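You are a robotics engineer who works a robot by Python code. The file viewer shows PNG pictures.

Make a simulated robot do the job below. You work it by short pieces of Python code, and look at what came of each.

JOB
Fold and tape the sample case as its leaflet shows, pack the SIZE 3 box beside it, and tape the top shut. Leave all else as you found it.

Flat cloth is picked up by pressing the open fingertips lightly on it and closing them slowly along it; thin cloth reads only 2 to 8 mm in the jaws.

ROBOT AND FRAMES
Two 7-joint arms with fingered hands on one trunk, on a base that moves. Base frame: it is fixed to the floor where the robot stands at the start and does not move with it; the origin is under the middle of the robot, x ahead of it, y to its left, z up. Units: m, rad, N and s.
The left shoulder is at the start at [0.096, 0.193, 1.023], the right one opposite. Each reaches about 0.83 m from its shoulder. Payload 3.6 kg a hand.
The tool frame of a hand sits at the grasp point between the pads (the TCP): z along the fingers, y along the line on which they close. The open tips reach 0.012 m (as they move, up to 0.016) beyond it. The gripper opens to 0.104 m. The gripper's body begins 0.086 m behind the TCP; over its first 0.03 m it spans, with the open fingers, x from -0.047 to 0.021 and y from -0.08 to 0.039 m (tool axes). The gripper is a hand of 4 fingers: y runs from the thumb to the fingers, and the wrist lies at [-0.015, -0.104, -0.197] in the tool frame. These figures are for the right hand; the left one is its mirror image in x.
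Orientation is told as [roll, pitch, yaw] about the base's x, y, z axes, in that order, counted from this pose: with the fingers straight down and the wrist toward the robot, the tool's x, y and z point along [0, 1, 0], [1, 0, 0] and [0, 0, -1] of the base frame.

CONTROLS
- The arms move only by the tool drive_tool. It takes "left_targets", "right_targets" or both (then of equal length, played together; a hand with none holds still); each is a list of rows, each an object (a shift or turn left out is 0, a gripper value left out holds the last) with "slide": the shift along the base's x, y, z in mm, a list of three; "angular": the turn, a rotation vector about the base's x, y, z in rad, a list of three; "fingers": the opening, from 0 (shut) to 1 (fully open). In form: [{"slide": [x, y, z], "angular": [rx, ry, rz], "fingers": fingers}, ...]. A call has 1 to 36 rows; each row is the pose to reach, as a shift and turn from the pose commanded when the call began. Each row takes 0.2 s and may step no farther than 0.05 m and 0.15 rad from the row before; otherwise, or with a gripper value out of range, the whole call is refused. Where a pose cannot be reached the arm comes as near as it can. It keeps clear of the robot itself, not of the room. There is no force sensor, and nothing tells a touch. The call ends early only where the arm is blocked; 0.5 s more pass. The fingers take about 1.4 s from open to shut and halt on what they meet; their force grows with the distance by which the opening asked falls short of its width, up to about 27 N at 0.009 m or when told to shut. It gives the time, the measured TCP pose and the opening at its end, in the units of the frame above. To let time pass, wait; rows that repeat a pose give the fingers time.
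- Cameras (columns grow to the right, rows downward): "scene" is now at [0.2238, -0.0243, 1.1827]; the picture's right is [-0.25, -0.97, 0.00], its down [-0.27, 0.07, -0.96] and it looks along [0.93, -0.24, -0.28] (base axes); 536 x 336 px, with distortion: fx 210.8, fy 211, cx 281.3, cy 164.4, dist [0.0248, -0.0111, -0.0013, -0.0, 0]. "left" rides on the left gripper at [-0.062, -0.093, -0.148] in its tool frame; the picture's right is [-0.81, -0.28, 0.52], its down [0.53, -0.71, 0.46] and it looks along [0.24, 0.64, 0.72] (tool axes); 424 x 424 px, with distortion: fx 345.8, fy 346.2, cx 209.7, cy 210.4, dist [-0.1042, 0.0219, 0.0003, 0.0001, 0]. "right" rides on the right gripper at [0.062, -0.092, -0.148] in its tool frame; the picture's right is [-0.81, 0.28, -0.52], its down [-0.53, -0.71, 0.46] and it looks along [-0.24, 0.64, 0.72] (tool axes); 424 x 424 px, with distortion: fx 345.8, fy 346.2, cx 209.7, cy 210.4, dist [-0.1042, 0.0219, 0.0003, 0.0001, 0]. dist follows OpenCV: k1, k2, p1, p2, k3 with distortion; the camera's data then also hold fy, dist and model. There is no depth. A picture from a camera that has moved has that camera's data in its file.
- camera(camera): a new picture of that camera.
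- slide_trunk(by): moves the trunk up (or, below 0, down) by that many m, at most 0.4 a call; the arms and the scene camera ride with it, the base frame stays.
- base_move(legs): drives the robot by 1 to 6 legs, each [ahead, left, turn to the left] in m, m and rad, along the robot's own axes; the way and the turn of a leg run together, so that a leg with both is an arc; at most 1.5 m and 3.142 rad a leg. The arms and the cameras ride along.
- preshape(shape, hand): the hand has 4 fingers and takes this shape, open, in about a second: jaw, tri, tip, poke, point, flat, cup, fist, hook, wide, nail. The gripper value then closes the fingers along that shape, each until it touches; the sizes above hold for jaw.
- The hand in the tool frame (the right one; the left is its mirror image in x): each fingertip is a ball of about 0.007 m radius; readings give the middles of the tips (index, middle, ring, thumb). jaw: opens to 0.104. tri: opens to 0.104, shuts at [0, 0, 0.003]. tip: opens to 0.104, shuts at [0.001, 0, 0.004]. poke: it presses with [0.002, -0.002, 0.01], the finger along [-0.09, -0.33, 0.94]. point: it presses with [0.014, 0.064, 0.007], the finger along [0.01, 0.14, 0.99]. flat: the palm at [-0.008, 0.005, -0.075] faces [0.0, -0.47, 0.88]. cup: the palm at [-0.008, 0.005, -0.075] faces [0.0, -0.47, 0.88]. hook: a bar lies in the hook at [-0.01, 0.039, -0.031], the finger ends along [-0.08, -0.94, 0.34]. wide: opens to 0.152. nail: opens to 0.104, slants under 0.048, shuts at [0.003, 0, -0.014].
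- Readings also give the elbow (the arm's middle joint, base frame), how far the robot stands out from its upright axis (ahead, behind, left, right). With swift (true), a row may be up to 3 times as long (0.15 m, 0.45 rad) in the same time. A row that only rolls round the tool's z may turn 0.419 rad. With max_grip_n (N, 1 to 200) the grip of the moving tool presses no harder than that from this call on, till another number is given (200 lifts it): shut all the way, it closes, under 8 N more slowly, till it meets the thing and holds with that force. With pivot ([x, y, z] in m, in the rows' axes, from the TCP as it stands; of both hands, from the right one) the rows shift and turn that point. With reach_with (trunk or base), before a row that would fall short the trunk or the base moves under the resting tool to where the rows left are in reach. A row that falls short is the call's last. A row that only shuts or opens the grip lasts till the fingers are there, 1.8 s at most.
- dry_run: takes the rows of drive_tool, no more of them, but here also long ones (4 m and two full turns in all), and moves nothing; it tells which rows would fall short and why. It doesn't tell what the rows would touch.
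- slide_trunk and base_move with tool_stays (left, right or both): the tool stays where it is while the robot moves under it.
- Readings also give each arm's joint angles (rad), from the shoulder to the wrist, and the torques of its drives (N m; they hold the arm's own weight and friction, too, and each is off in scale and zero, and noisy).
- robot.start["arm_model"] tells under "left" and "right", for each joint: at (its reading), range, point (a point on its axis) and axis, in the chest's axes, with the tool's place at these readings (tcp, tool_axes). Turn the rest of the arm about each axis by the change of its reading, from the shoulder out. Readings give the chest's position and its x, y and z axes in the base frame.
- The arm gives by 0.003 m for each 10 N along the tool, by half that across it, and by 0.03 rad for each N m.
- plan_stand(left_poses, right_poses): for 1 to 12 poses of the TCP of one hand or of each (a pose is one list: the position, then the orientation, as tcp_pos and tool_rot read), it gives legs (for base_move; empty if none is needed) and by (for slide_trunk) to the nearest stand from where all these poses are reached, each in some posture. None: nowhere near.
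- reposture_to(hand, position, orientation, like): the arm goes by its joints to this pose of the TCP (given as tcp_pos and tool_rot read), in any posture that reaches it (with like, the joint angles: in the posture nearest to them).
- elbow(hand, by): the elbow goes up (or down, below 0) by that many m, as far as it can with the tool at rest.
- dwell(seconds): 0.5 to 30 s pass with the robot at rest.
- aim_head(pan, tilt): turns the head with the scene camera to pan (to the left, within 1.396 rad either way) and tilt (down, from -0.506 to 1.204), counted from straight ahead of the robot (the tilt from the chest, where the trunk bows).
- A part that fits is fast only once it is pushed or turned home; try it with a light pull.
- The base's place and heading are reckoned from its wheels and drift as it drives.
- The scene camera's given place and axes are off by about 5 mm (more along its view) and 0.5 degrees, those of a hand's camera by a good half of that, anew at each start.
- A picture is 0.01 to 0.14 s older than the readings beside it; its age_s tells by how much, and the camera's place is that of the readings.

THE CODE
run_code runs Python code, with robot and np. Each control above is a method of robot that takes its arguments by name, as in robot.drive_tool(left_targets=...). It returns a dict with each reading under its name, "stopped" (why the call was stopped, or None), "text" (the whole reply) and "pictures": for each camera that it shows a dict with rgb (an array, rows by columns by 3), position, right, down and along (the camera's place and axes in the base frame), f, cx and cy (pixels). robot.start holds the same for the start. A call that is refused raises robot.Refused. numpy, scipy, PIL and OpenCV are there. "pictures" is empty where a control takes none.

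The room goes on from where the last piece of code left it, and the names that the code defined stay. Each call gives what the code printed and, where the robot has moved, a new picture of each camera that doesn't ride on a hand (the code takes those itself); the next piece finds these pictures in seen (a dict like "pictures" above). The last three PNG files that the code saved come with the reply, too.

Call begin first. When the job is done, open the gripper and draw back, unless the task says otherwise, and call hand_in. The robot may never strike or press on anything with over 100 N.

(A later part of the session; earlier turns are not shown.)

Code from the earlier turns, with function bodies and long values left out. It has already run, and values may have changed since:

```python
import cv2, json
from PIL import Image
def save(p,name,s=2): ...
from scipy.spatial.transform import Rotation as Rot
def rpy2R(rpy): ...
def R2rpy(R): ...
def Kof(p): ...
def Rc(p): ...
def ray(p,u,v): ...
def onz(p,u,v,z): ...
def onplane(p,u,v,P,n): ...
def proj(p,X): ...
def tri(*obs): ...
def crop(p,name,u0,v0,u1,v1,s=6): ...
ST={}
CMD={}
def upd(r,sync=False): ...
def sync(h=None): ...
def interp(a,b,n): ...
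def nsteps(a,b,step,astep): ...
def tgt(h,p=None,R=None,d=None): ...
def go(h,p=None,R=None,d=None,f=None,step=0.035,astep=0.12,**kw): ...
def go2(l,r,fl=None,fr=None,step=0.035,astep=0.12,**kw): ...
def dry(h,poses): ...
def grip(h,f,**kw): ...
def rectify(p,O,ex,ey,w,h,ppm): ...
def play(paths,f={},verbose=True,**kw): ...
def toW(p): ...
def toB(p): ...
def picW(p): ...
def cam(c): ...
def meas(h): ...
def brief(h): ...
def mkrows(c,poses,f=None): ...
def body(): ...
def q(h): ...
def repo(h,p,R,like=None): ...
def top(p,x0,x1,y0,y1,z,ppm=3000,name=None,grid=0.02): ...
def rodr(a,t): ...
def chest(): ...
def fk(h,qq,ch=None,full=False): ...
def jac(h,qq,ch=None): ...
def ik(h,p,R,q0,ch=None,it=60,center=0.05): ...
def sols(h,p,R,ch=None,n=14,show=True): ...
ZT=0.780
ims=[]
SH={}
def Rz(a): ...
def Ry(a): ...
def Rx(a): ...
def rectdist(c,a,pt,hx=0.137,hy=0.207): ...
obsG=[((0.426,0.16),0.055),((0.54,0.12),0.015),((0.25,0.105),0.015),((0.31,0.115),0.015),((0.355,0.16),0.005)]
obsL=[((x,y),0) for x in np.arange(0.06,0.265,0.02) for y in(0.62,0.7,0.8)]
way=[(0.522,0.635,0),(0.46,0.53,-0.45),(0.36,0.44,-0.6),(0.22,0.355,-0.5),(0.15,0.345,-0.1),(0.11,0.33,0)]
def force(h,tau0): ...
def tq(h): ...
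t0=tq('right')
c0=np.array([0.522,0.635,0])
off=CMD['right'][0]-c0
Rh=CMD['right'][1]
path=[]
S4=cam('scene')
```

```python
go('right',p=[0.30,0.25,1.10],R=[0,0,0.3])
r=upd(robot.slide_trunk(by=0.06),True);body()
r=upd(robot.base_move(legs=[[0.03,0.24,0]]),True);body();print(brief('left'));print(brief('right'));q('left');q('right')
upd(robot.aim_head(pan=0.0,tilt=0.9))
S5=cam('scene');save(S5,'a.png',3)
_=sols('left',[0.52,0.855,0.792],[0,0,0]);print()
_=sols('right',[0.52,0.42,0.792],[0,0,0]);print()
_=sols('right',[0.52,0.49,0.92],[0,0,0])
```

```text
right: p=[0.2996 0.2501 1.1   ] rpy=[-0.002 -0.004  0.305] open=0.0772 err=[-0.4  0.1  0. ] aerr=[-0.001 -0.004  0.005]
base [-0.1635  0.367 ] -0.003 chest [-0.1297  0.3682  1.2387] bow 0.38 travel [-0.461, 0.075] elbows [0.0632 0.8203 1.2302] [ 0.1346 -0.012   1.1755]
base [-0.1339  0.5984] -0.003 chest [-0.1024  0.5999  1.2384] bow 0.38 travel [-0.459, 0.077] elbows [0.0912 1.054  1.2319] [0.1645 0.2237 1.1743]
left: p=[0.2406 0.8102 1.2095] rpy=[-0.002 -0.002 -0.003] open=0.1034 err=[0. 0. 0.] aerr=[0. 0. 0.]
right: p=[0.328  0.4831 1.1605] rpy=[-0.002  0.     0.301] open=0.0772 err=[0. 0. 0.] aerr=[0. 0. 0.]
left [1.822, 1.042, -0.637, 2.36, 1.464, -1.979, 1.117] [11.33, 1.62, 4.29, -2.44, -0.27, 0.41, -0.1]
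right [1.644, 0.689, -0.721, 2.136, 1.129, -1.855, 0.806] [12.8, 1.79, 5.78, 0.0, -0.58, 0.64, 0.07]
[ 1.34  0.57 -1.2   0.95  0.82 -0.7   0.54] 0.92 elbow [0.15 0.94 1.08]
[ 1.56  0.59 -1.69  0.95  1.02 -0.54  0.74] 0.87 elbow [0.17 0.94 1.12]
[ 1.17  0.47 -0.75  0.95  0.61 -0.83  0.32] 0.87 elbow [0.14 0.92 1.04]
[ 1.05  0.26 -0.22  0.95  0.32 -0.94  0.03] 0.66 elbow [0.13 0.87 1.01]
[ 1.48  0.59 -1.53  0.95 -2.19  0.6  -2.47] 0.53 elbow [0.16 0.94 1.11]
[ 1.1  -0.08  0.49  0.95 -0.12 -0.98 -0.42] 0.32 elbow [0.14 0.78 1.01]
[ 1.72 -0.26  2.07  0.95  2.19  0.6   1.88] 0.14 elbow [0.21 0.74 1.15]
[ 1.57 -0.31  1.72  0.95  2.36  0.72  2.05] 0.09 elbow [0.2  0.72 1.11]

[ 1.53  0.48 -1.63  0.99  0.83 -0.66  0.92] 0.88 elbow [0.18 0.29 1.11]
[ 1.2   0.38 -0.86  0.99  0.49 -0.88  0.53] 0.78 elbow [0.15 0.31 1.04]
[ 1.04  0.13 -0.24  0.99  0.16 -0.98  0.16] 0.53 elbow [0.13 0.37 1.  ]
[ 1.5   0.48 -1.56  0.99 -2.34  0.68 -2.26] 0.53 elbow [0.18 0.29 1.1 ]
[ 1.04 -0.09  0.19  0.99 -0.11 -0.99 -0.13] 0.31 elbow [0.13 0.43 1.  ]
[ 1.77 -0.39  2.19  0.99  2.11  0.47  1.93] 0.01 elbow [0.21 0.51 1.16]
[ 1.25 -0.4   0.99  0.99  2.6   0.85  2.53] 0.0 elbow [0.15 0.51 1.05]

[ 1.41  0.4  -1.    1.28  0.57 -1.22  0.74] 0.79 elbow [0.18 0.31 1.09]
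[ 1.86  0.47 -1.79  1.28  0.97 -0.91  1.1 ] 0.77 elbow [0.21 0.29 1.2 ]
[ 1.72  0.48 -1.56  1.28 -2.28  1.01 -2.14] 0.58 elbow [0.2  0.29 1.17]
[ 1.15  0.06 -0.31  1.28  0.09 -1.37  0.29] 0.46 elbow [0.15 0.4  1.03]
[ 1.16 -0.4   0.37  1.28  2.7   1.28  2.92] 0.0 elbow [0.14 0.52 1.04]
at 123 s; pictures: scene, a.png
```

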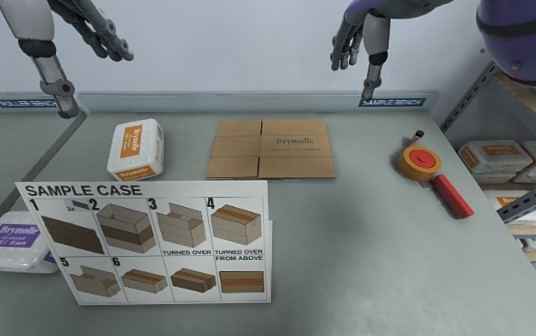

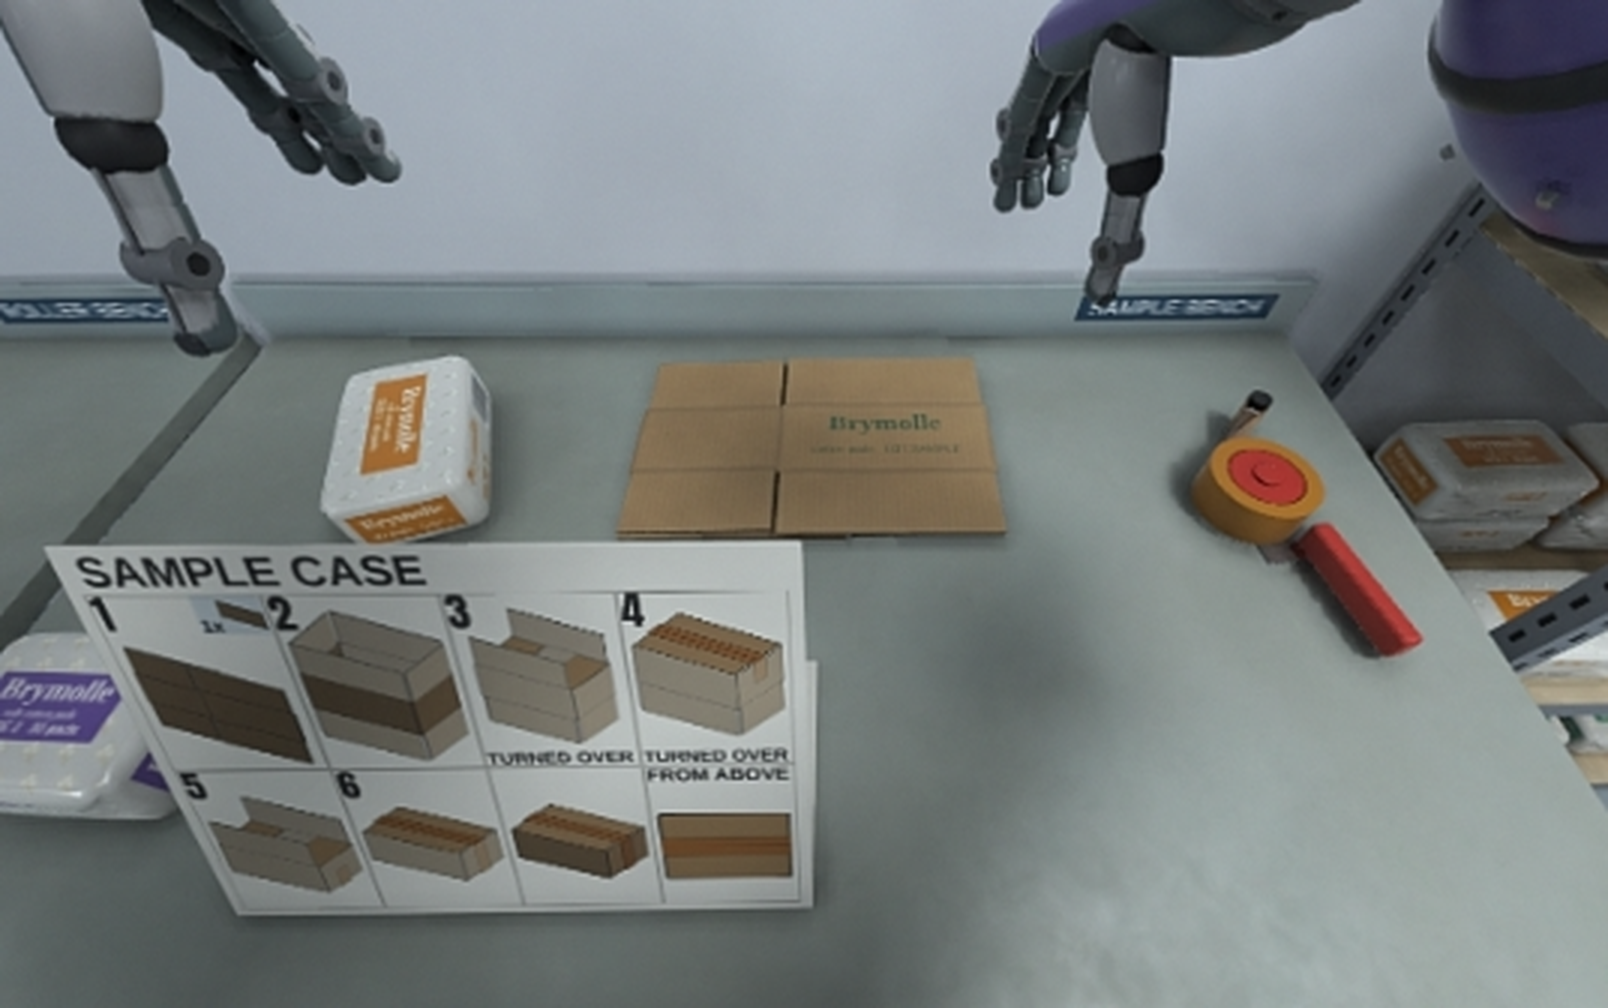

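```python
go('left',p=[0.30,0.86,1.32],R=[0,-0.7,0])
r=upd(robot.slide_trunk(by=-0.12),True);body();print(brief('left'));print(brief('right'))
upd(robot.preshape(shape='point',hand='right'));print(ST['right_fingertips'])
go('right',p=[0.52,0.40,0.90],R=[0,0,0.1]);q('right');body()
C1=cam('right');save(C1,'a.png',2)
go('right',p=[0.58,0.41,0.85],R=[0,0,0.1]);q('right');body()
C2=cam('right');save(C2,'b.png',2)
```

```text
left: p=[0.3004 0.8618 1.3205] rpy=[ 0.008 -0.694 -0.011] open=0.1034 err=[0.4 1.8 0.5] aerr=[ 0.006  0.006 -0.006]
base [-0.1339  0.5987] -0.003 chest [-0.0732  0.6003  1.1189] bow 0.56 travel [-0.339, 0.197] elbows [0.0431 1.0901 1.0956] [0.1971 0.2364 1.0316]
left: p=[0.3011 0.8607 1.2015] rpy=[-0.005 -0.699 -0.002] open=0.1034 err=[0. 0. 0.] aerr=[0. 0. 0.]
right: p=[0.3268 0.4836 1.0401] rpy=[-0.003 -0.005  0.304] open=0.0772 err=[0. 0. 0.] aerr=[0. 0. 0.]
[[0.0136, 0.0667, -0.0018], [-0.0089, -0.0073, -0.055], [-0.025, -0.0101, -0.0595], [0.0193, 0.0329, -0.0276]]
right: p=[0.5196 0.3998 0.8992] rpy=[0.004 0.004 0.105] open=0.0959 err=[-0.4 -0.2 -0.8] aerr=[0.004 0.004 0.005]
right [1.665, 0.665, -0.857, 1.511, 0.843, -1.368, 0.508] [15.69, 3.12, 6.32, 3.06, -0.5, 0.78, 0.02]
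base [-0.1339  0.5987] -0.003 chest [-0.0731  0.6004  1.1181] bow 0.56 travel [-0.339, 0.197] elbows [0.0443 1.0893 1.0946] [0.1835 0.234  1.0079]
right: p=[0.5796 0.4103 0.85  ] rpy=[0.003 0.008 0.096] open=0.0959 err=[-0.4  0.3  0. ] aerr=[ 0.002  0.008 -0.004]
right [1.695, 0.482, -0.892, 1.129, 0.789, -1.187, 0.374] [17.87, 2.17, 5.63, 3.87, -0.41, 0.78, 0.1]
base [-0.1339  0.5987] -0.003 chest [-0.073   0.6005  1.1181] bow 0.56 travel [-0.339, 0.197] elbows [0.0443 1.0893 1.0946] [0.2119 0.2807 0.9998]
at 132 s; pictures: scene, a.png, b.png
```

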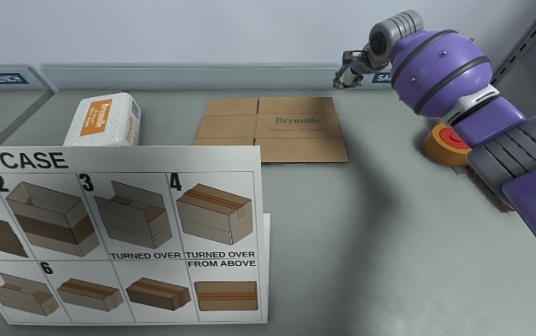

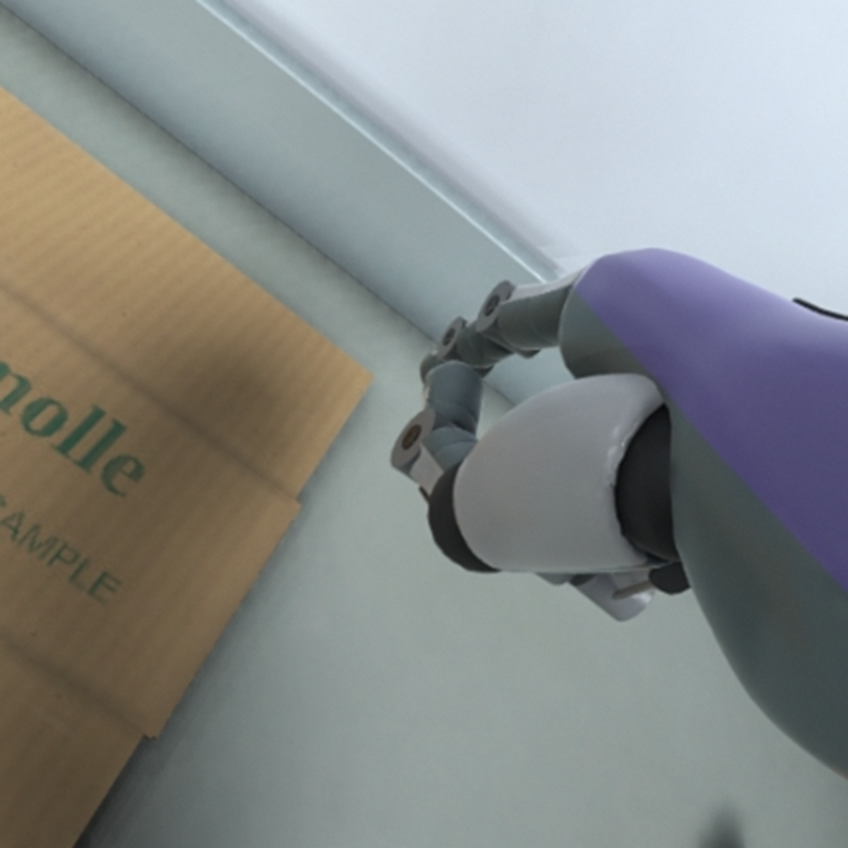

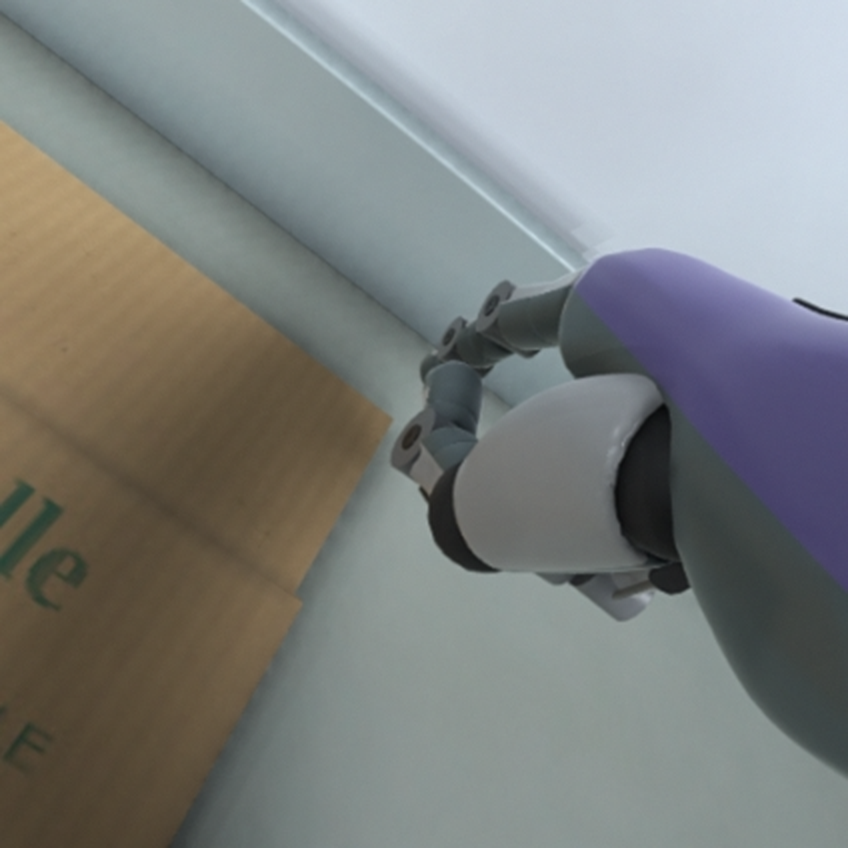

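```python
print(tri((C1,373/2,376/2),(C2,391/2,421/2)),tri((C1,300/2,503/2),(C2,302/2,601/2)))
for p,pts in((C1,[(373,376),(0,87),(300,503),(158,738)]),(C2,[(391,421),(0,121),(302,601)])):
    for u,v in pts: print(onz(p,u/2,v/2,0.794))
print('rim',onz(C1,200/2,165/2,ZT),onz(C2,200/2,167/2,ZT))
```

```text
(array([0.6503, 0.4234, 0.8041]), [0.0006, 0.0006]) (array([0.5732, 0.4187, 0.7984]), [0.0009, 0.0009])
[0.659  0.4226 0.794 ]
[0.659  0.6479 0.794 ]
[0.5751 0.4189 0.794 ]
[0.4692 0.4169 0.794 ]
[0.6596 0.4211 0.794 ]
[0.6603 0.6065 0.794 ]
[0.5758 0.4169 0.794 ]
rim [0.7175 0.5655 0.78  ] [0.7228 0.5526 0.78  ]
at 132 s; pictures: none, as the robot has not moved
```

```python
def tipgo(h,off,p,R=None,**kw):
    _,R=tgt(h,None,R);return go(h,np.array(p)-R@np.array(off),R,**kw)
def tipspos(h):
    p,R=meas(h);return p+np.array(ST[h+'_fingertips'])@R.T
PT=np.array([0.0136,0.0667,-0.0018])
tipgo('right',PT,[0.68,0.455,0.83],[0,0,0.1])
tipgo('right',PT,[0.68,0.455,0.790],step=0.015);print(tipspos('right')[0])
tipgo('right',PT,[0.60,0.43,0.790],step=0.012)
tipgo('right',PT,[0.53,0.42,0.790],step=0.012);body()
S4=cam('scene');top(S4,-0.05,0.75,-0.05,0.95,ZT+0.01,1200,'a.png',0.05);
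```

```text
right: p=[0.6164 0.4357 0.8293] rpy=[0.003 0.008 0.096] open=0.0959 err=[1.4 0.8 1.1] aerr=[ 0.002  0.008 -0.004]
right: p=[0.616  0.4343 0.7903] rpy=[0.003 0.002 0.097] open=0.0959 err=[ 1.1 -0.5  2.1] aerr=[ 0.003  0.002 -0.003]
[0.6762 0.4536 0.79  ]
right: p=[0.5353 0.4107 0.79  ] rpy=[0.001 0.    0.095] open=0.0959 err=[0.3 0.9 1.8] aerr=[ 0.001  0.    -0.005]
right: p=[0.4652 0.3987 0.7891] rpy=[0.003 0.002 0.097] open=0.0959 err=[ 0.2 -1.1  0.9] aerr=[ 0.003  0.002 -0.003]
base [-0.1339  0.5987] -0.003 chest [-0.0729  0.6     1.119 ] bow 0.56 travel [-0.339, 0.197] elbows [0.0419 1.0891 1.0934] [0.1301 0.2079 0.9566]
at 137 s; pictures: scene, a.png
```

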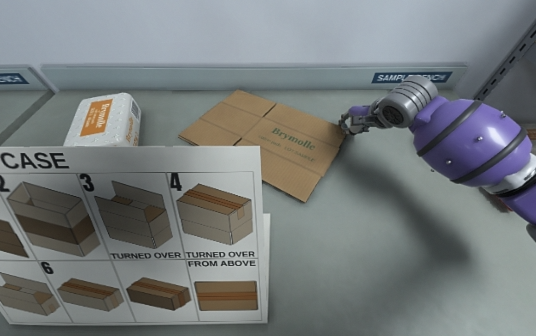

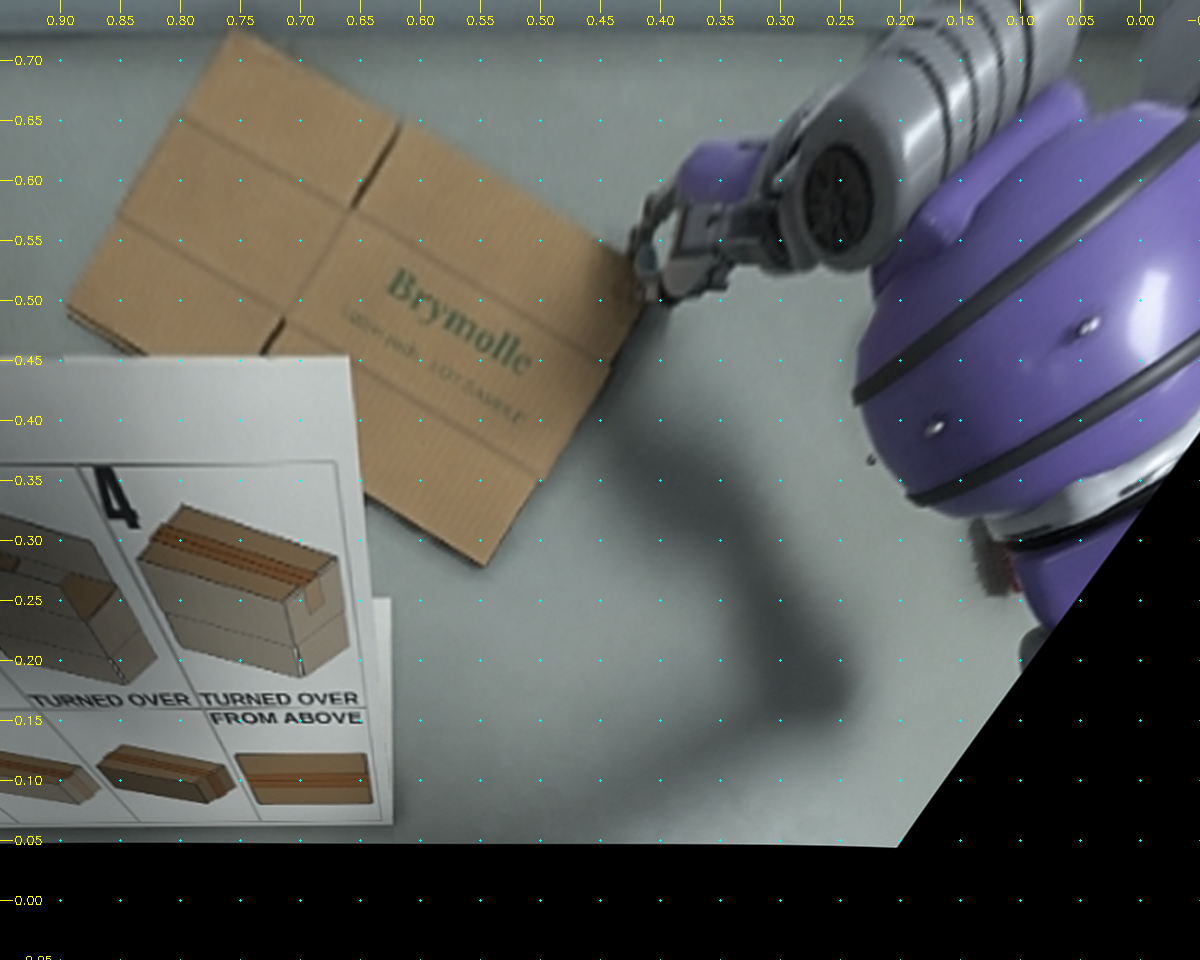

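```python
tipgo('right',PT,[0.545,0.41,0.83],step=0.02)
tipgo('right',PT,[0.57,0.60,0.84],[0,0,0.4]);body()
C1=cam('right');top(C1,0.45,0.75,0.5,0.85,0.795,3000,'a.png',0.02);
```

```text
right: p=[0.4801 0.3903 0.8287] rpy=[0.003 0.004 0.097] open=0.0959 err=[0.1 0.5 0.5] aerr=[ 0.003  0.004 -0.003]
right: p=[0.516  0.5632 0.839 ] rpy=[-0.003  0.009  0.399] open=0.0959 err=[2.1 1.7 0.8] aerr=[-0.006  0.007 -0.001]
base [-0.1339  0.5986] -0.003 chest [-0.073   0.5997  1.1192] bow 0.56 travel [-0.339, 0.197] elbows [0.0419 1.0891 1.0934] [0.2165 0.3211 0.9788]
at 140 s; pictures: scene, a.png
```

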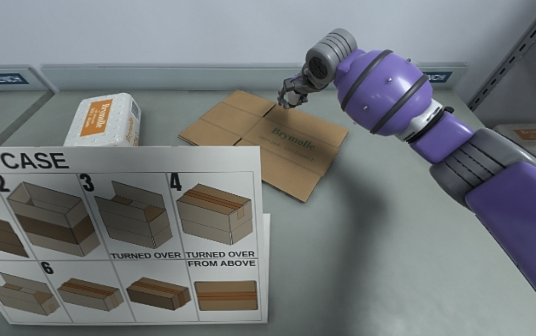

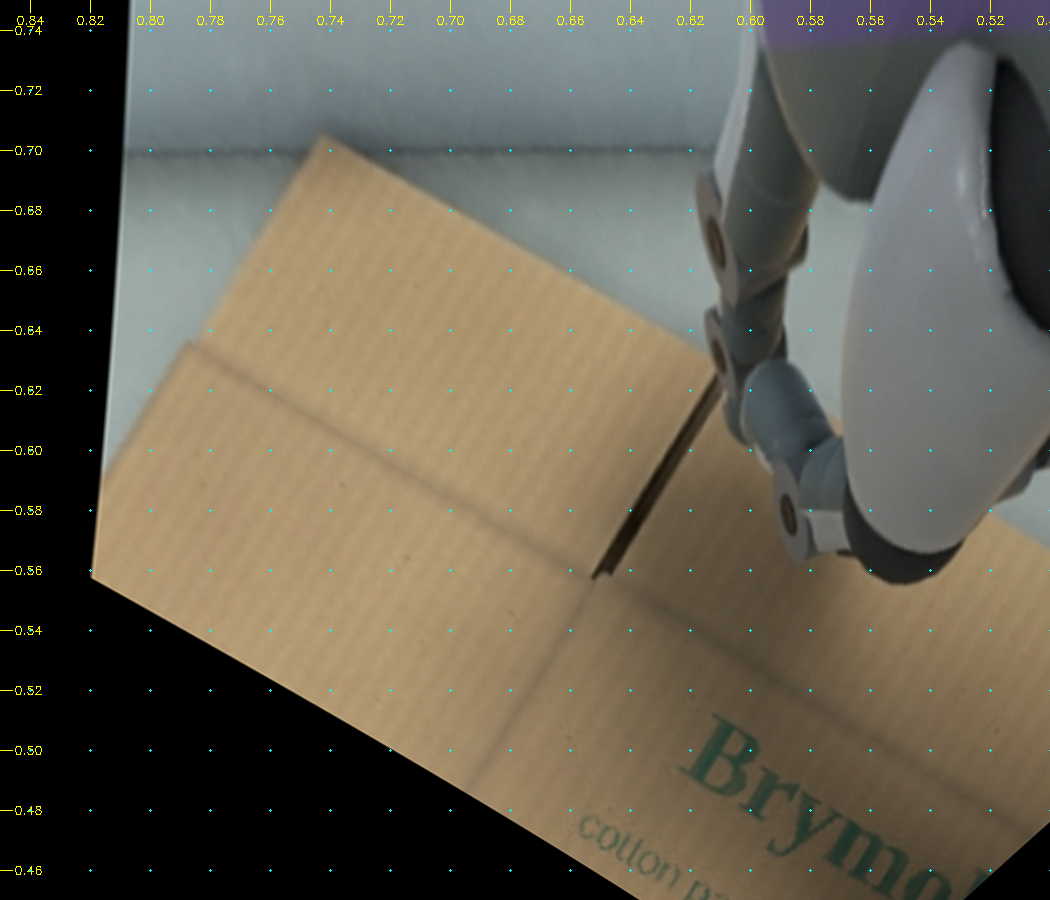

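```python
tipgo('right',PT,[0.569,0.652,0.815]);t0=tq('right')
tipgo('right',PT,[0.569,0.652,0.794],step=0.006);print(tipspos('right')[0],force('right',t0))
go('right',d=[-0.03,-0.042,0],step=0.006);print(tipspos('right')[0],force('right',t0))
C1=cam('right');top(C1,0.45,0.75,0.5,0.85,0.793,3000,'a.png',0.02);
```

```text
right: p=[0.515  0.6137 0.8125] rpy=[-0.002  0.01   0.397] open=0.0959 err=[ 2.1  0.2 -0.7] aerr=[-0.006  0.008 -0.003]
right: p=[0.5154 0.613  0.7971] rpy=[ 0.001 -0.008  0.4  ] open=0.0959 err=[ 2.6 -0.5  4.9] aerr=[ 0.004 -0.007  0.   ]
[0.5684 0.6492 0.7967] [-0.8524 -1.0434  9.8675]
right: p=[0.4833 0.5718 0.7952] rpy=[ 0.003 -0.014  0.402] open=0.0959 err=[0.4 0.3 3. ] aerr=[ 0.008 -0.012  0.002]
[0.5358 0.6101 0.7957] [3.4052 3.0224 9.1008]
at 144 s; pictures: scene, a.png
```

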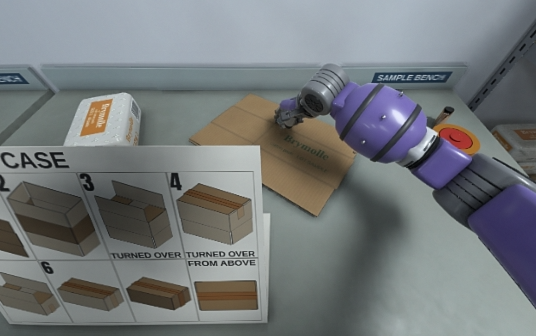

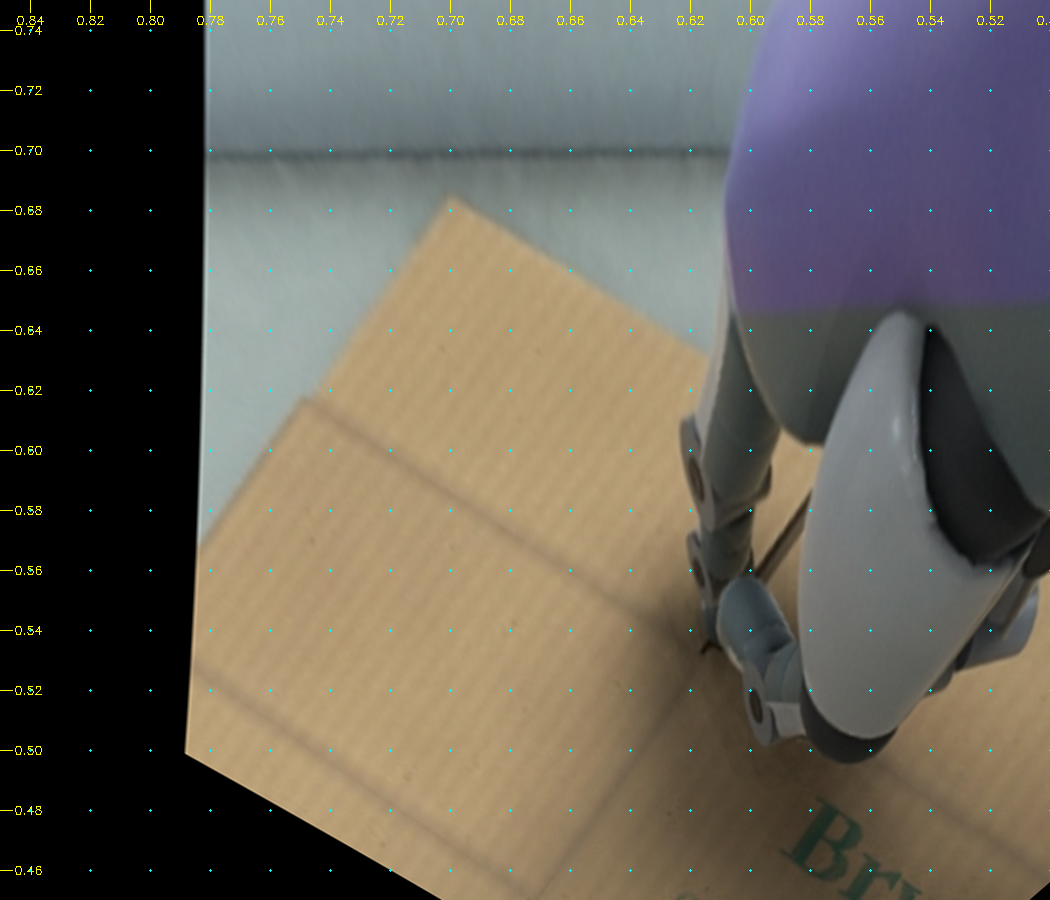

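```python
go('right',d=[-0.095,-0.125,0.001],step=0.01);print(tipspos('right')[0],force('right',t0));body()
S4=cam('scene');top(S4,-0.05,0.75,-0.05,0.95,ZT+0.01,1200,'a.png',0.05);
```

```text
right: p=[0.3889 0.4483 0.7972] rpy=[ 0.001 -0.013  0.4  ] open=0.0959 err=[1.  1.8 4. ] aerr=[ 0.006 -0.012  0.   ]
[0.4414 0.4865 0.7976] [ 2.3737  4.1538 11.5391]
base [-0.1339  0.5987] -0.003 chest [-0.0735  0.6004  1.117 ] bow 0.56 travel [-0.339, 0.197] elbows [0.0438 1.0912 1.0943] [0.1026 0.1799 0.9597]
at 147 s; pictures: scene, a.png
```

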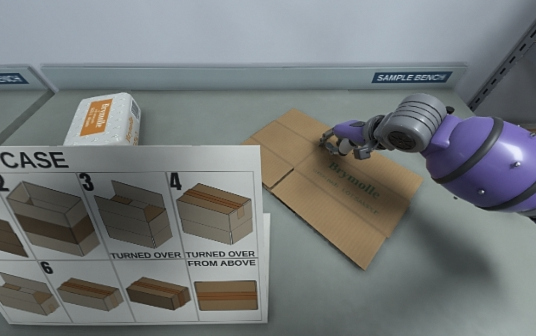

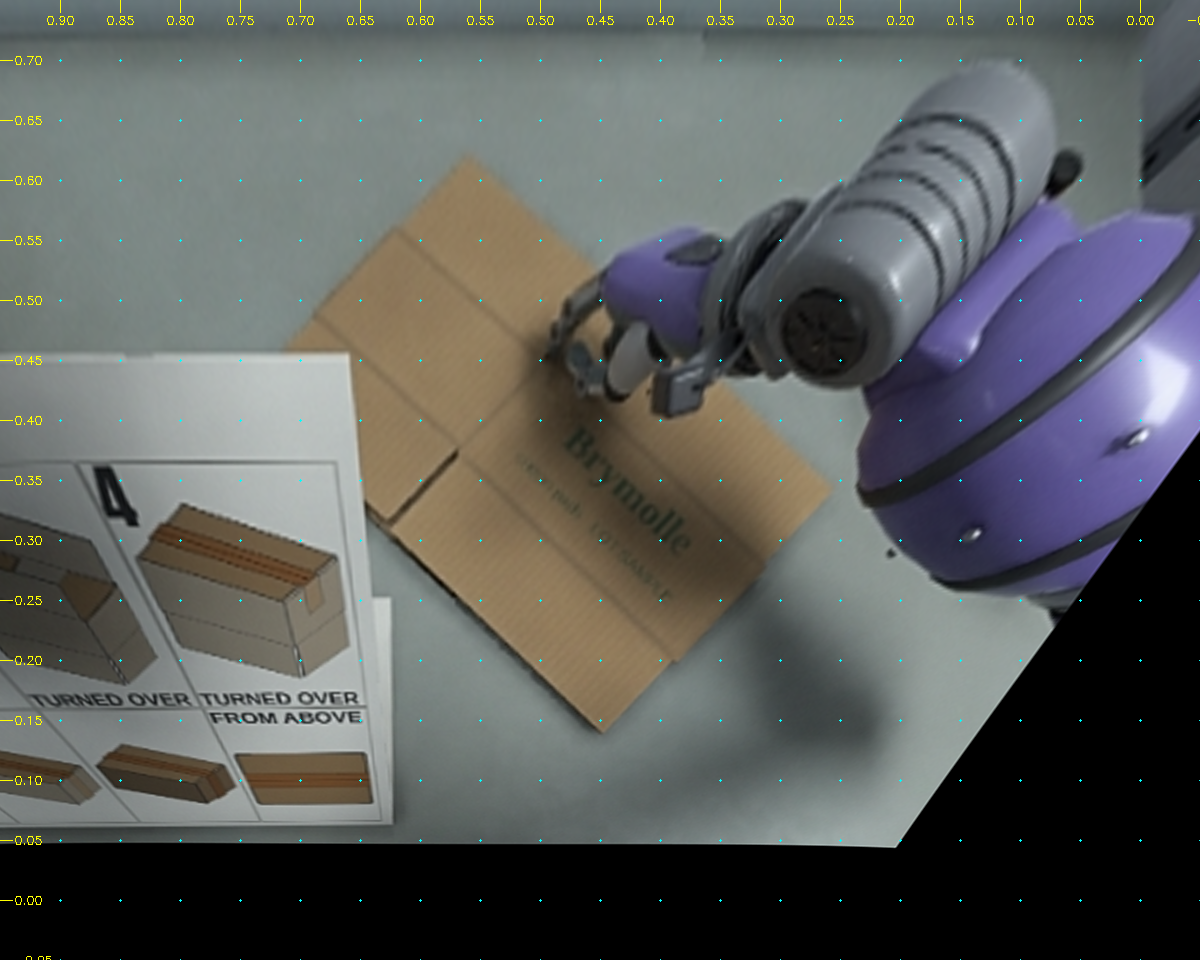

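```python
go('right',d=[-0.08,-0.125,0.001],step=0.01);print(tipspos('right')[0],force('right',t0));body()
go('right',d=[0,0,0.12])
go('right',p=[0.33,0.33,1.0],R=[0,0,0.3])
r=upd(robot.slide_trunk(by=0.08),True)
r=upd(robot.base_move(legs=[[-0.12,-0.33,0]]),True);body()
S4=cam('scene');top(S4,-0.05,0.75,-0.05,0.95,ZT+0.01,1200,'a.png',0.05);
```

```text
right: p=[0.3098 0.3217 0.7982] rpy=[ 0.001 -0.011  0.4  ] open=0.0959 err=[1.9 0.2 4. ] aerr=[ 0.005 -0.01   0.   ]
[0.361  0.3587 0.7993] [7.5946 8.4127 7.9002]
base [-0.1339  0.5987] -0.003 chest [-0.0733  0.6007  1.117 ] bow 0.56 travel [-0.339, 0.197] elbows [0.0438 1.0912 1.0943] [-0.0095  0.1005  1.0624]
right: p=[0.308  0.3191 0.9152] rpy=[-0.001  0.01   0.398] open=0.0 err=[ 0.1 -2.4  1. ] aerr=[-0.005  0.009 -0.002]
right: p=[0.3299 0.3289 1.0001] rpy=[0.001 0.003 0.299] open=0.0 err=[-0.1 -1.1  0.1] aerr=[ 0.     0.003 -0.001]
base [-0.253   0.2748] 0.014 chest [-0.2023  0.2783  1.1951] bow 0.47 travel [-0.418, 0.118] elbows [-0.0745  0.7642  1.166 ] [-0.0577 -0.1956  1.1214]
at 158 s; pictures: scene, a.png
```

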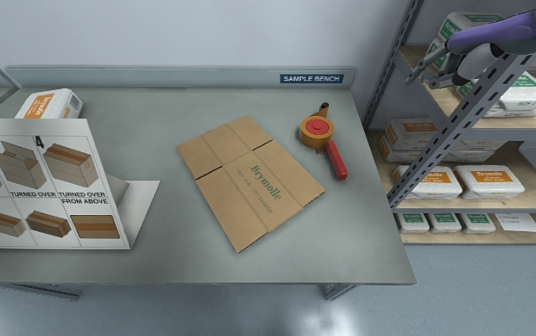

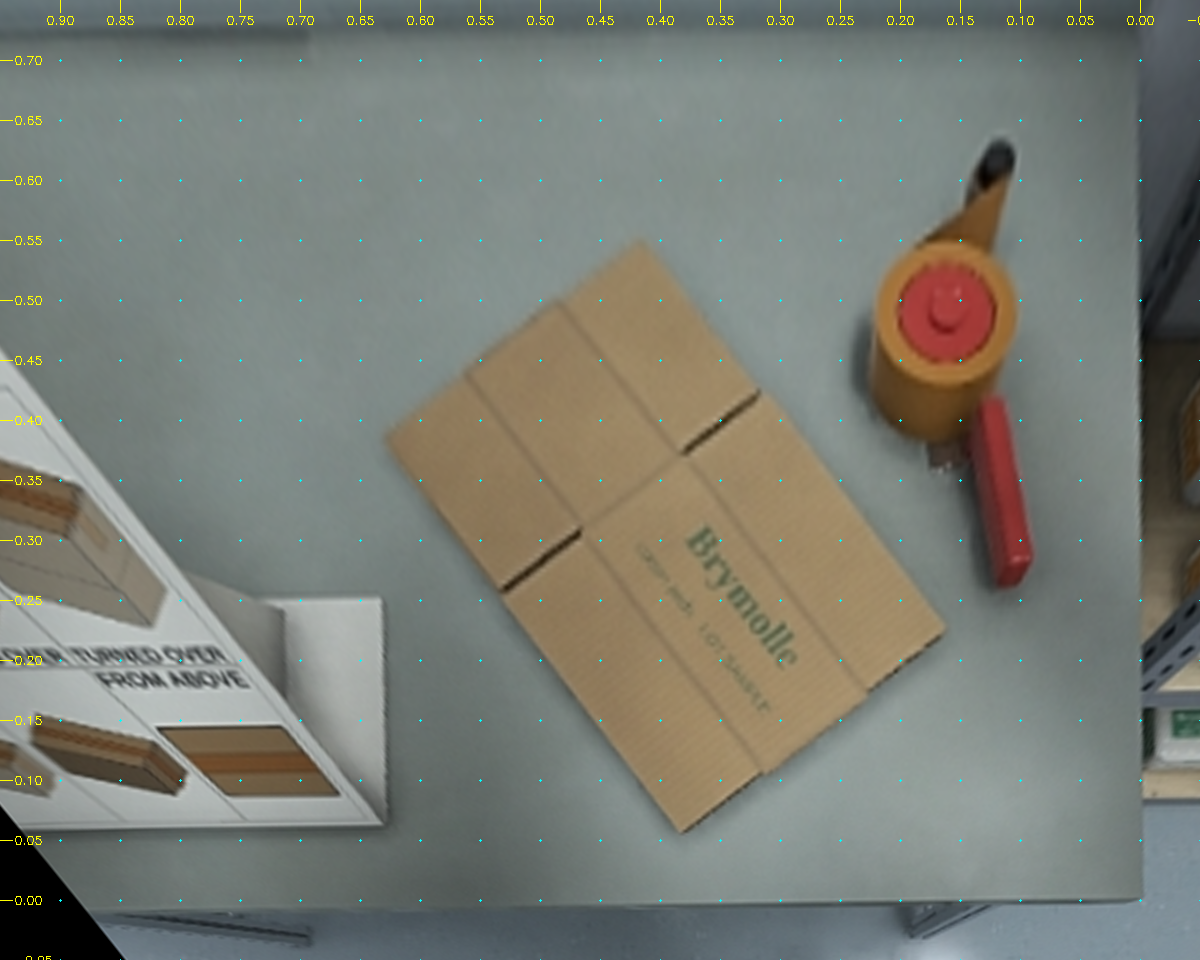

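```python
def simpush(pose,cl,way,mu=0.5,rho=0.15,n=np.array([0,-1.])):
    # cl: contact in body frame, n inward normal
    pose=np.array(pose,float);cl=np.array(cl,float);t=np.array([-n[1],n[0]]);log=[]
    for d in way:
        N=int(np.linalg.norm(d)/0.002)+1
        for k in range(N):
            R=Rz(pose[2])[:2,:2];v=R.T@np.array(d)/N;pp=np.array([-cl[1],cl[0]])
            M=np.eye(2)+np.outer(pp,pp)/rho**2;f=np.linalg.solve(M,v)
            if abs(f@t)>mu*(f@n):
                f=n+mu*np.sign(f@t)*t;f=f*max(0,(v@n))/((M@f)@n);cl=cl+(v-M@f)
            pose[:2]+=R@f;pose[2]+=pp@f/rho**2
            log.append((min(rectdist(pose[:2],pose[2],p)-r for p,r in obsG),min(rectdist(pose[:2],pose[2],p)-r for p,r in obsL)))
        print(pose,cl,np.array(log).min(0))
    return pose
P0=[0.297,0.393,-0.92]
for cx,way in[(-0.05,[(-0.05,-0.04),(-0.08,-0.04),(-0.08,-0.02),(-0.08,-0.01),(-0.06,0)]),(-0.03,[(-0.05,-0.04),(-0.08,-0.03),(-0.08,-0.01),(-0.08,-0.0),(-0.06,0)]),(0.0,[(-0.05,-0.04),(-0.08,-0.02),(-0.08,-0.0),(-0.08,0.0),(-0.06,0)])]:
    simpush(P0,[cx,0.207],way);print()
```

```text
[ 0.2549  0.3469 -0.8732] [-0.05   0.207] [0.0303 0.0662]
[ 0.2007  0.2905 -0.7294] [-0.05   0.207] [0.0084 0.062 ]
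[ 0.1615  0.2537 -0.522 ] [-0.05   0.207] [-0.0011  0.062 ]
[ 0.1354  0.2322 -0.3134] [-0.0609  0.207 ] [-0.0038  0.062 ]
[ 0.1279  0.2239 -0.2335] [-0.0971  0.207 ] [-0.0057  0.062 ]

[ 0.251   0.3491 -0.8933] [-0.03   0.207] [0.0376 0.0661]
[ 0.193   0.3013 -0.7579] [-0.03   0.207] [0.0243 0.0578]
[ 0.15    0.2704 -0.5544] [-0.03   0.207] [0.0201 0.0578]
[ 0.1241  0.2511 -0.3743] [-0.0498  0.207 ] [0.0186 0.0578]
[ 0.1136  0.2408 -0.2777] [-0.0801  0.207 ] [0.0164 0.0578]

[ 0.2463  0.3539 -0.9254] [0.    0.207] [0.0487 0.066 ]
[ 0.1816  0.3158 -0.8108] [0.    0.207] [0.0476 0.0518]
[ 0.1312  0.2899 -0.6207] [0.    0.207] [0.0476 0.0518]
[ 0.0942  0.2659 -0.4343] [-0.0108  0.207 ] [0.0476 0.0518]
[ 0.0775  0.2511 -0.3246] [-0.0338  0.207 ] [0.0476 0.0518]
at 158 s; pictures: none, as the robot has not moved
```

```python
go('right',p=[0.22,0.15,0.98],R=[0,0,0.5])
r=upd(robot.base_move(legs=[[0.04,0.12,-0.014]]),True);body()
upd(robot.preshape(shape='point',hand='right'))
tipgo('right',PT,[0.478,0.54,0.84],[0,0,0.7]);body()
C1=cam('right');top(C1,0.3,0.6,0.35,0.70,0.787,2500,'b.png',0.02);
```

```text
right: p=[0.2188 0.1498 0.9777] rpy=[-0.001  0.001  0.496] open=0.0 err=[-1.2 -0.2 -2.3] aerr=[-0.001  0.    -0.004]
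base [-0.2156  0.3918] 0.006 chest [-0.1652  0.3969  1.1938] bow 0.47 travel [-0.418, 0.118] elbows [-0.0287  0.8789  1.1639] [ 0.0264 -0.02    1.0481]
right: p=[0.4342 0.4874 0.8383] rpy=[-0.001  0.004  0.701] open=0.0 err=[-1.5  0.8  0.1] aerr=[-0.003  0.002  0.001]
base [-0.2155  0.392 ] 0.006 chest [-0.1652  0.3967  1.1938] bow 0.47 travel [-0.418, 0.118] elbows [-0.0307  0.8774  1.1639] [0.1308 0.2391 1.0454]
at 165 s; pictures: scene, b.png
```

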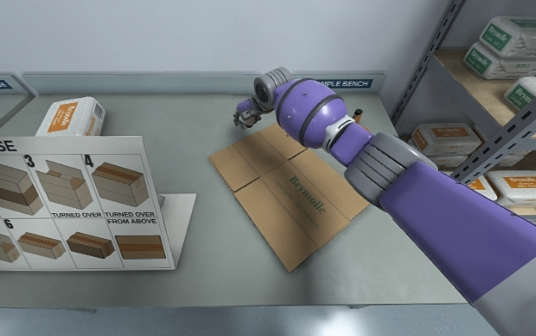

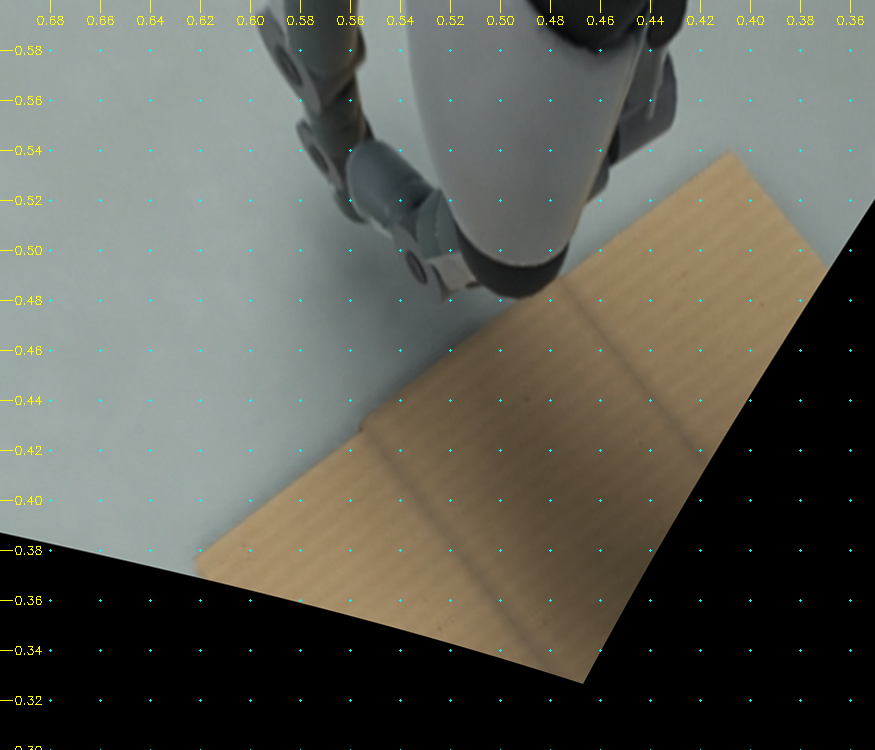

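```python
PT=np.array(ST['right_fingertips'][0])
tipgo('right',PT,[0.474,0.538,0.7885],step=0.015);print(tipspos('right')[0])
p=np.array([0.46,0.528,0.7885]);tipgo('right',PT,p,step=0.01,verbose=False)
for d,yaw in[((-0.05,-0.04,0),0.8),((-0.08,-0.02,0),1.0),((-0.06,-0.003,0),1.15)]:
    p=p+d;tipgo('right',PT,p,[0,0,yaw],step=0.012)
print(tipspos('right')[0]);body()
S4=cam('scene');top(S4,-0.05,0.75,-0.05,0.95,ZT+0.01,1200,'a.png',0.05);
```

```text
right: p=[0.435  0.4876 0.7878] rpy=[-0.001  0.002  0.699] open=0.0 err=[-1.   0.1 -0.3] aerr=[-0.002  0.001 -0.001]
[0.4731 0.5381 0.7881]
right: p=[0.3762 0.4349 0.7885] rpy=[-0.002 -0.001  0.802] open=0.0961 err=[-1.1  1.   0.4] aerr=[-0.001 -0.002  0.002]
right: p=[0.3075 0.4081 0.7908] rpy=[-0.004 -0.004  0.997] open=0.0961 err=[-1.2 -0.4  2.7] aerr=[ 0.001 -0.006 -0.003]
right: p=[0.2568 0.4028 0.7882] rpy=[-0.005  0.     1.15 ] open=0.0961 err=[-1.  -0.2  0.1] aerr=[-0.002 -0.005 -0.   ]
[0.2696 0.4659 0.7882]
base [-0.2155  0.392 ] 0.006 chest [-0.1656  0.3958  1.1956] bow 0.47 travel [-0.418, 0.118] elbows [-0.0302  0.8792  1.1631] [0.0762 0.0569 1.0267]
at 172 s; pictures: scene, a.png
```

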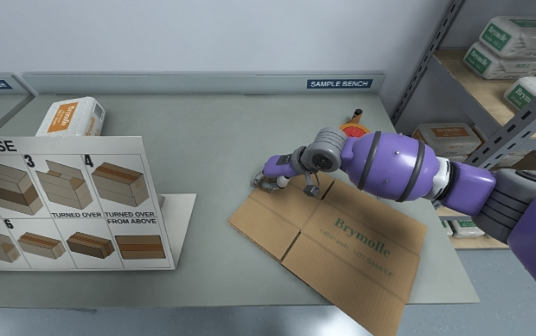

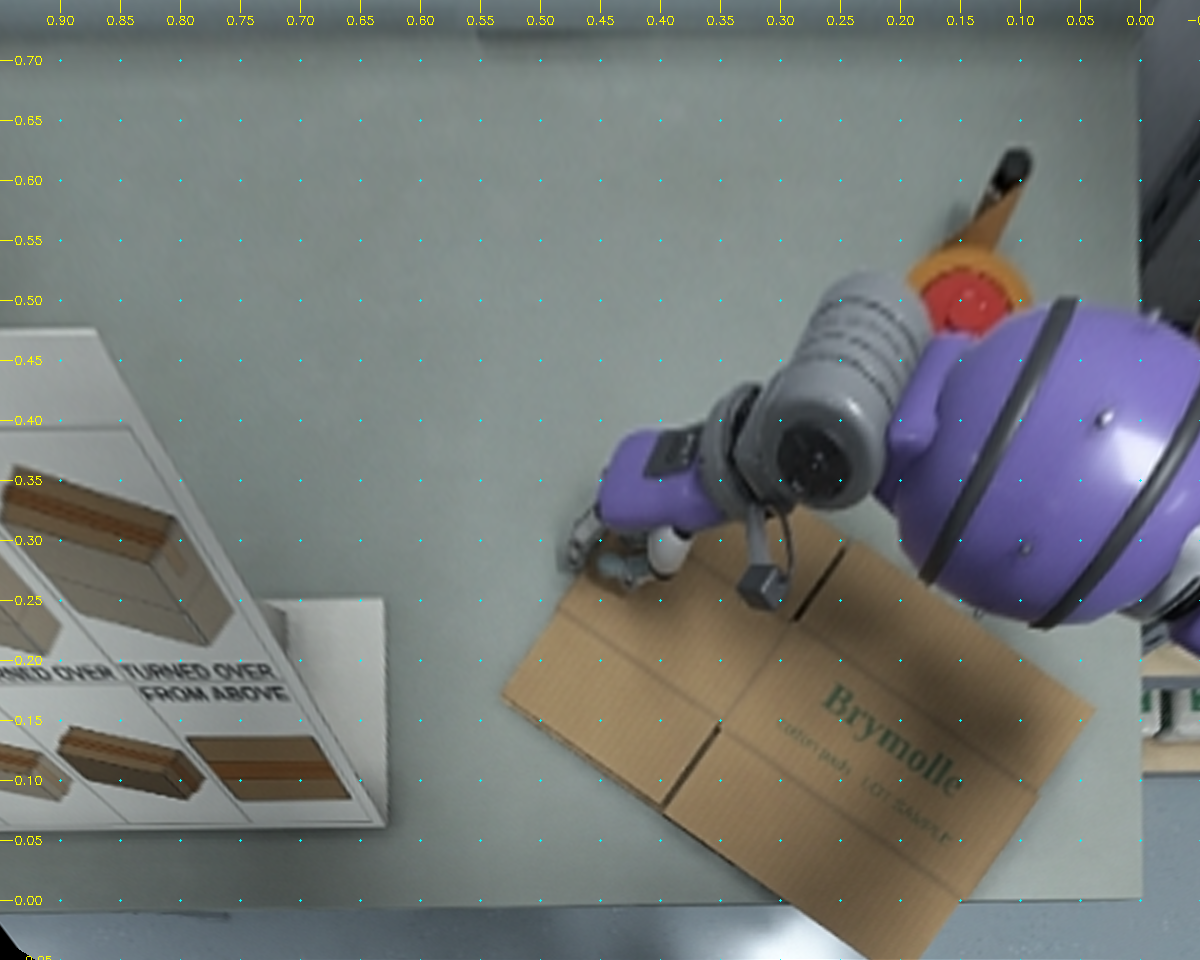

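```python
simpush([0.165,0.287,-0.61],[0.137,0.175],[(-0.05,0.045),(-0.05,0.035),(-0.045,0.02)],n=np.array([-1.,0]))
tipgo('right',PT,[0.285,0.475,0.83],step=0.02)
tipgo('right',PT,[0.40,0.335,0.83],[0,0,0.6])
C1=cam('right');top(C1,0.2,0.5,0.2,0.55,0.789,2500,'b.png',0.02);
```

```text
[ 0.1307  0.2936 -0.4232] [0.137 0.175] [0.0225 0.0813]
[ 0.1014  0.296  -0.2492] [0.137 0.175] [0.0225 0.0813]
[ 0.0768  0.293  -0.1109] [0.137 0.175] [0.0225 0.0813]
right: p=[0.2727 0.4126 0.8306] rpy=[-0.005  0.002  1.15 ] open=0.0961 err=[-0.1 -0.4  1. ] aerr=[-0.004 -0.004  0.   ]
right: p=[0.3566 0.2886 0.8309] rpy=[0.004 0.003 0.604] open=0.0961 err=[-0.6  0.1  1.3] aerr=[0.002 0.005 0.004]
at 174 s; pictures: scene, b.png
```

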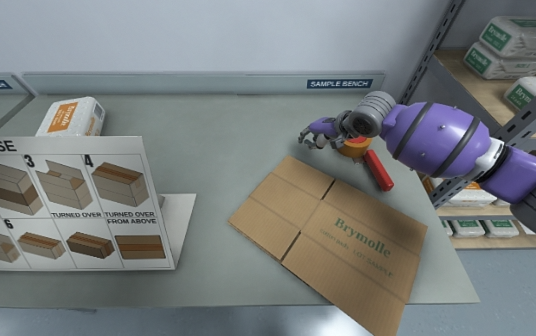

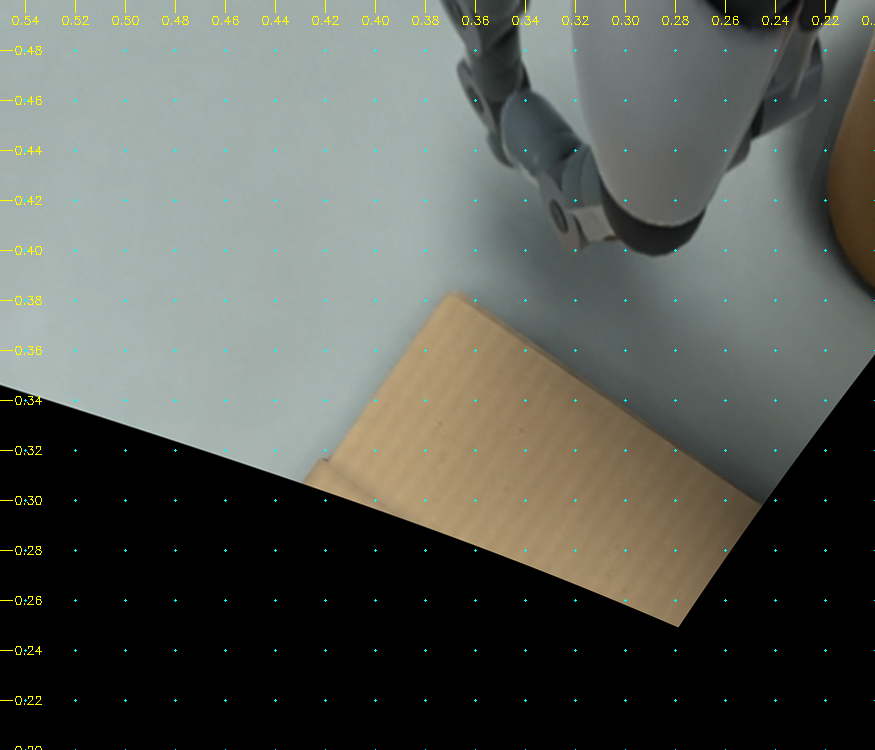

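```python
tipgo('right',PT,[0.391,0.342,0.7885],step=0.015)
p=np.array([0.38,0.35,0.7885]);tipgo('right',PT,p,step=0.01,verbose=False)
for d,yaw in[((-0.045,0.05,0),0.75),((-0.048,0.042,0),0.9),((-0.042,0.028,0),1.05)]:
    p=p+d;tipgo('right',PT,p,[0,0,yaw],step=0.012)
go('right',d=[0.015,0,0.1])
go('right',p=[0.30,0.20,1.0],R=[0,0,0.4])
r=upd(robot.base_move(legs=[[-0.19,-0.11,0]]),True);body()
S4=cam('scene');top(S4,-0.15,0.55,-0.1,0.7,ZT+0.01,1500,'a.png',0.05);
```

```text
right: p=[0.3471 0.2967 0.7903] rpy=[0.004 0.003 0.606] open=0.0961 err=[-1.1  1.2  2.2] aerr=[0.002 0.005 0.006]
right: p=[0.2988 0.348  0.7885] rpy=[ 0.    -0.004  0.752] open=0.0 err=[-0.8  0.4  0.4] aerr=[ 0.003 -0.003  0.002]
right: p=[0.2586 0.3878 0.7904] rpy=[-0.005  0.005  0.896] open=0.0961 err=[-1.2  2.9  2.3] aerr=[-0.007 -0.001 -0.004]
right: p=[0.2253 0.4103 0.7902] rpy=[-0.002  0.001  1.048] open=0.0961 err=[-1.4  0.8  2.1] aerr=[-0.002 -0.001 -0.002]
right: p=[0.2394 0.4092 0.889 ] rpy=[-0.002  0.001  1.048] open=0.0 err=[-2.3 -0.3  0.9] aerr=[-0.002 -0.001 -0.002]
right: p=[0.2981 0.1991 1.0007] rpy=[ 0.005 -0.001  0.397] open=0.0 err=[-1.9 -0.9  0.7] aerr=[ 0.005  0.001 -0.003]
base [-0.3892  0.2877] 0.006 chest [-0.3465  0.2893  1.1934] bow 0.47 travel [-0.417, 0.119] elbows [-0.209   0.7682  1.1658] [-0.1649 -0.1675  1.1344]
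at 185 s; pictures: scene, a.png
```

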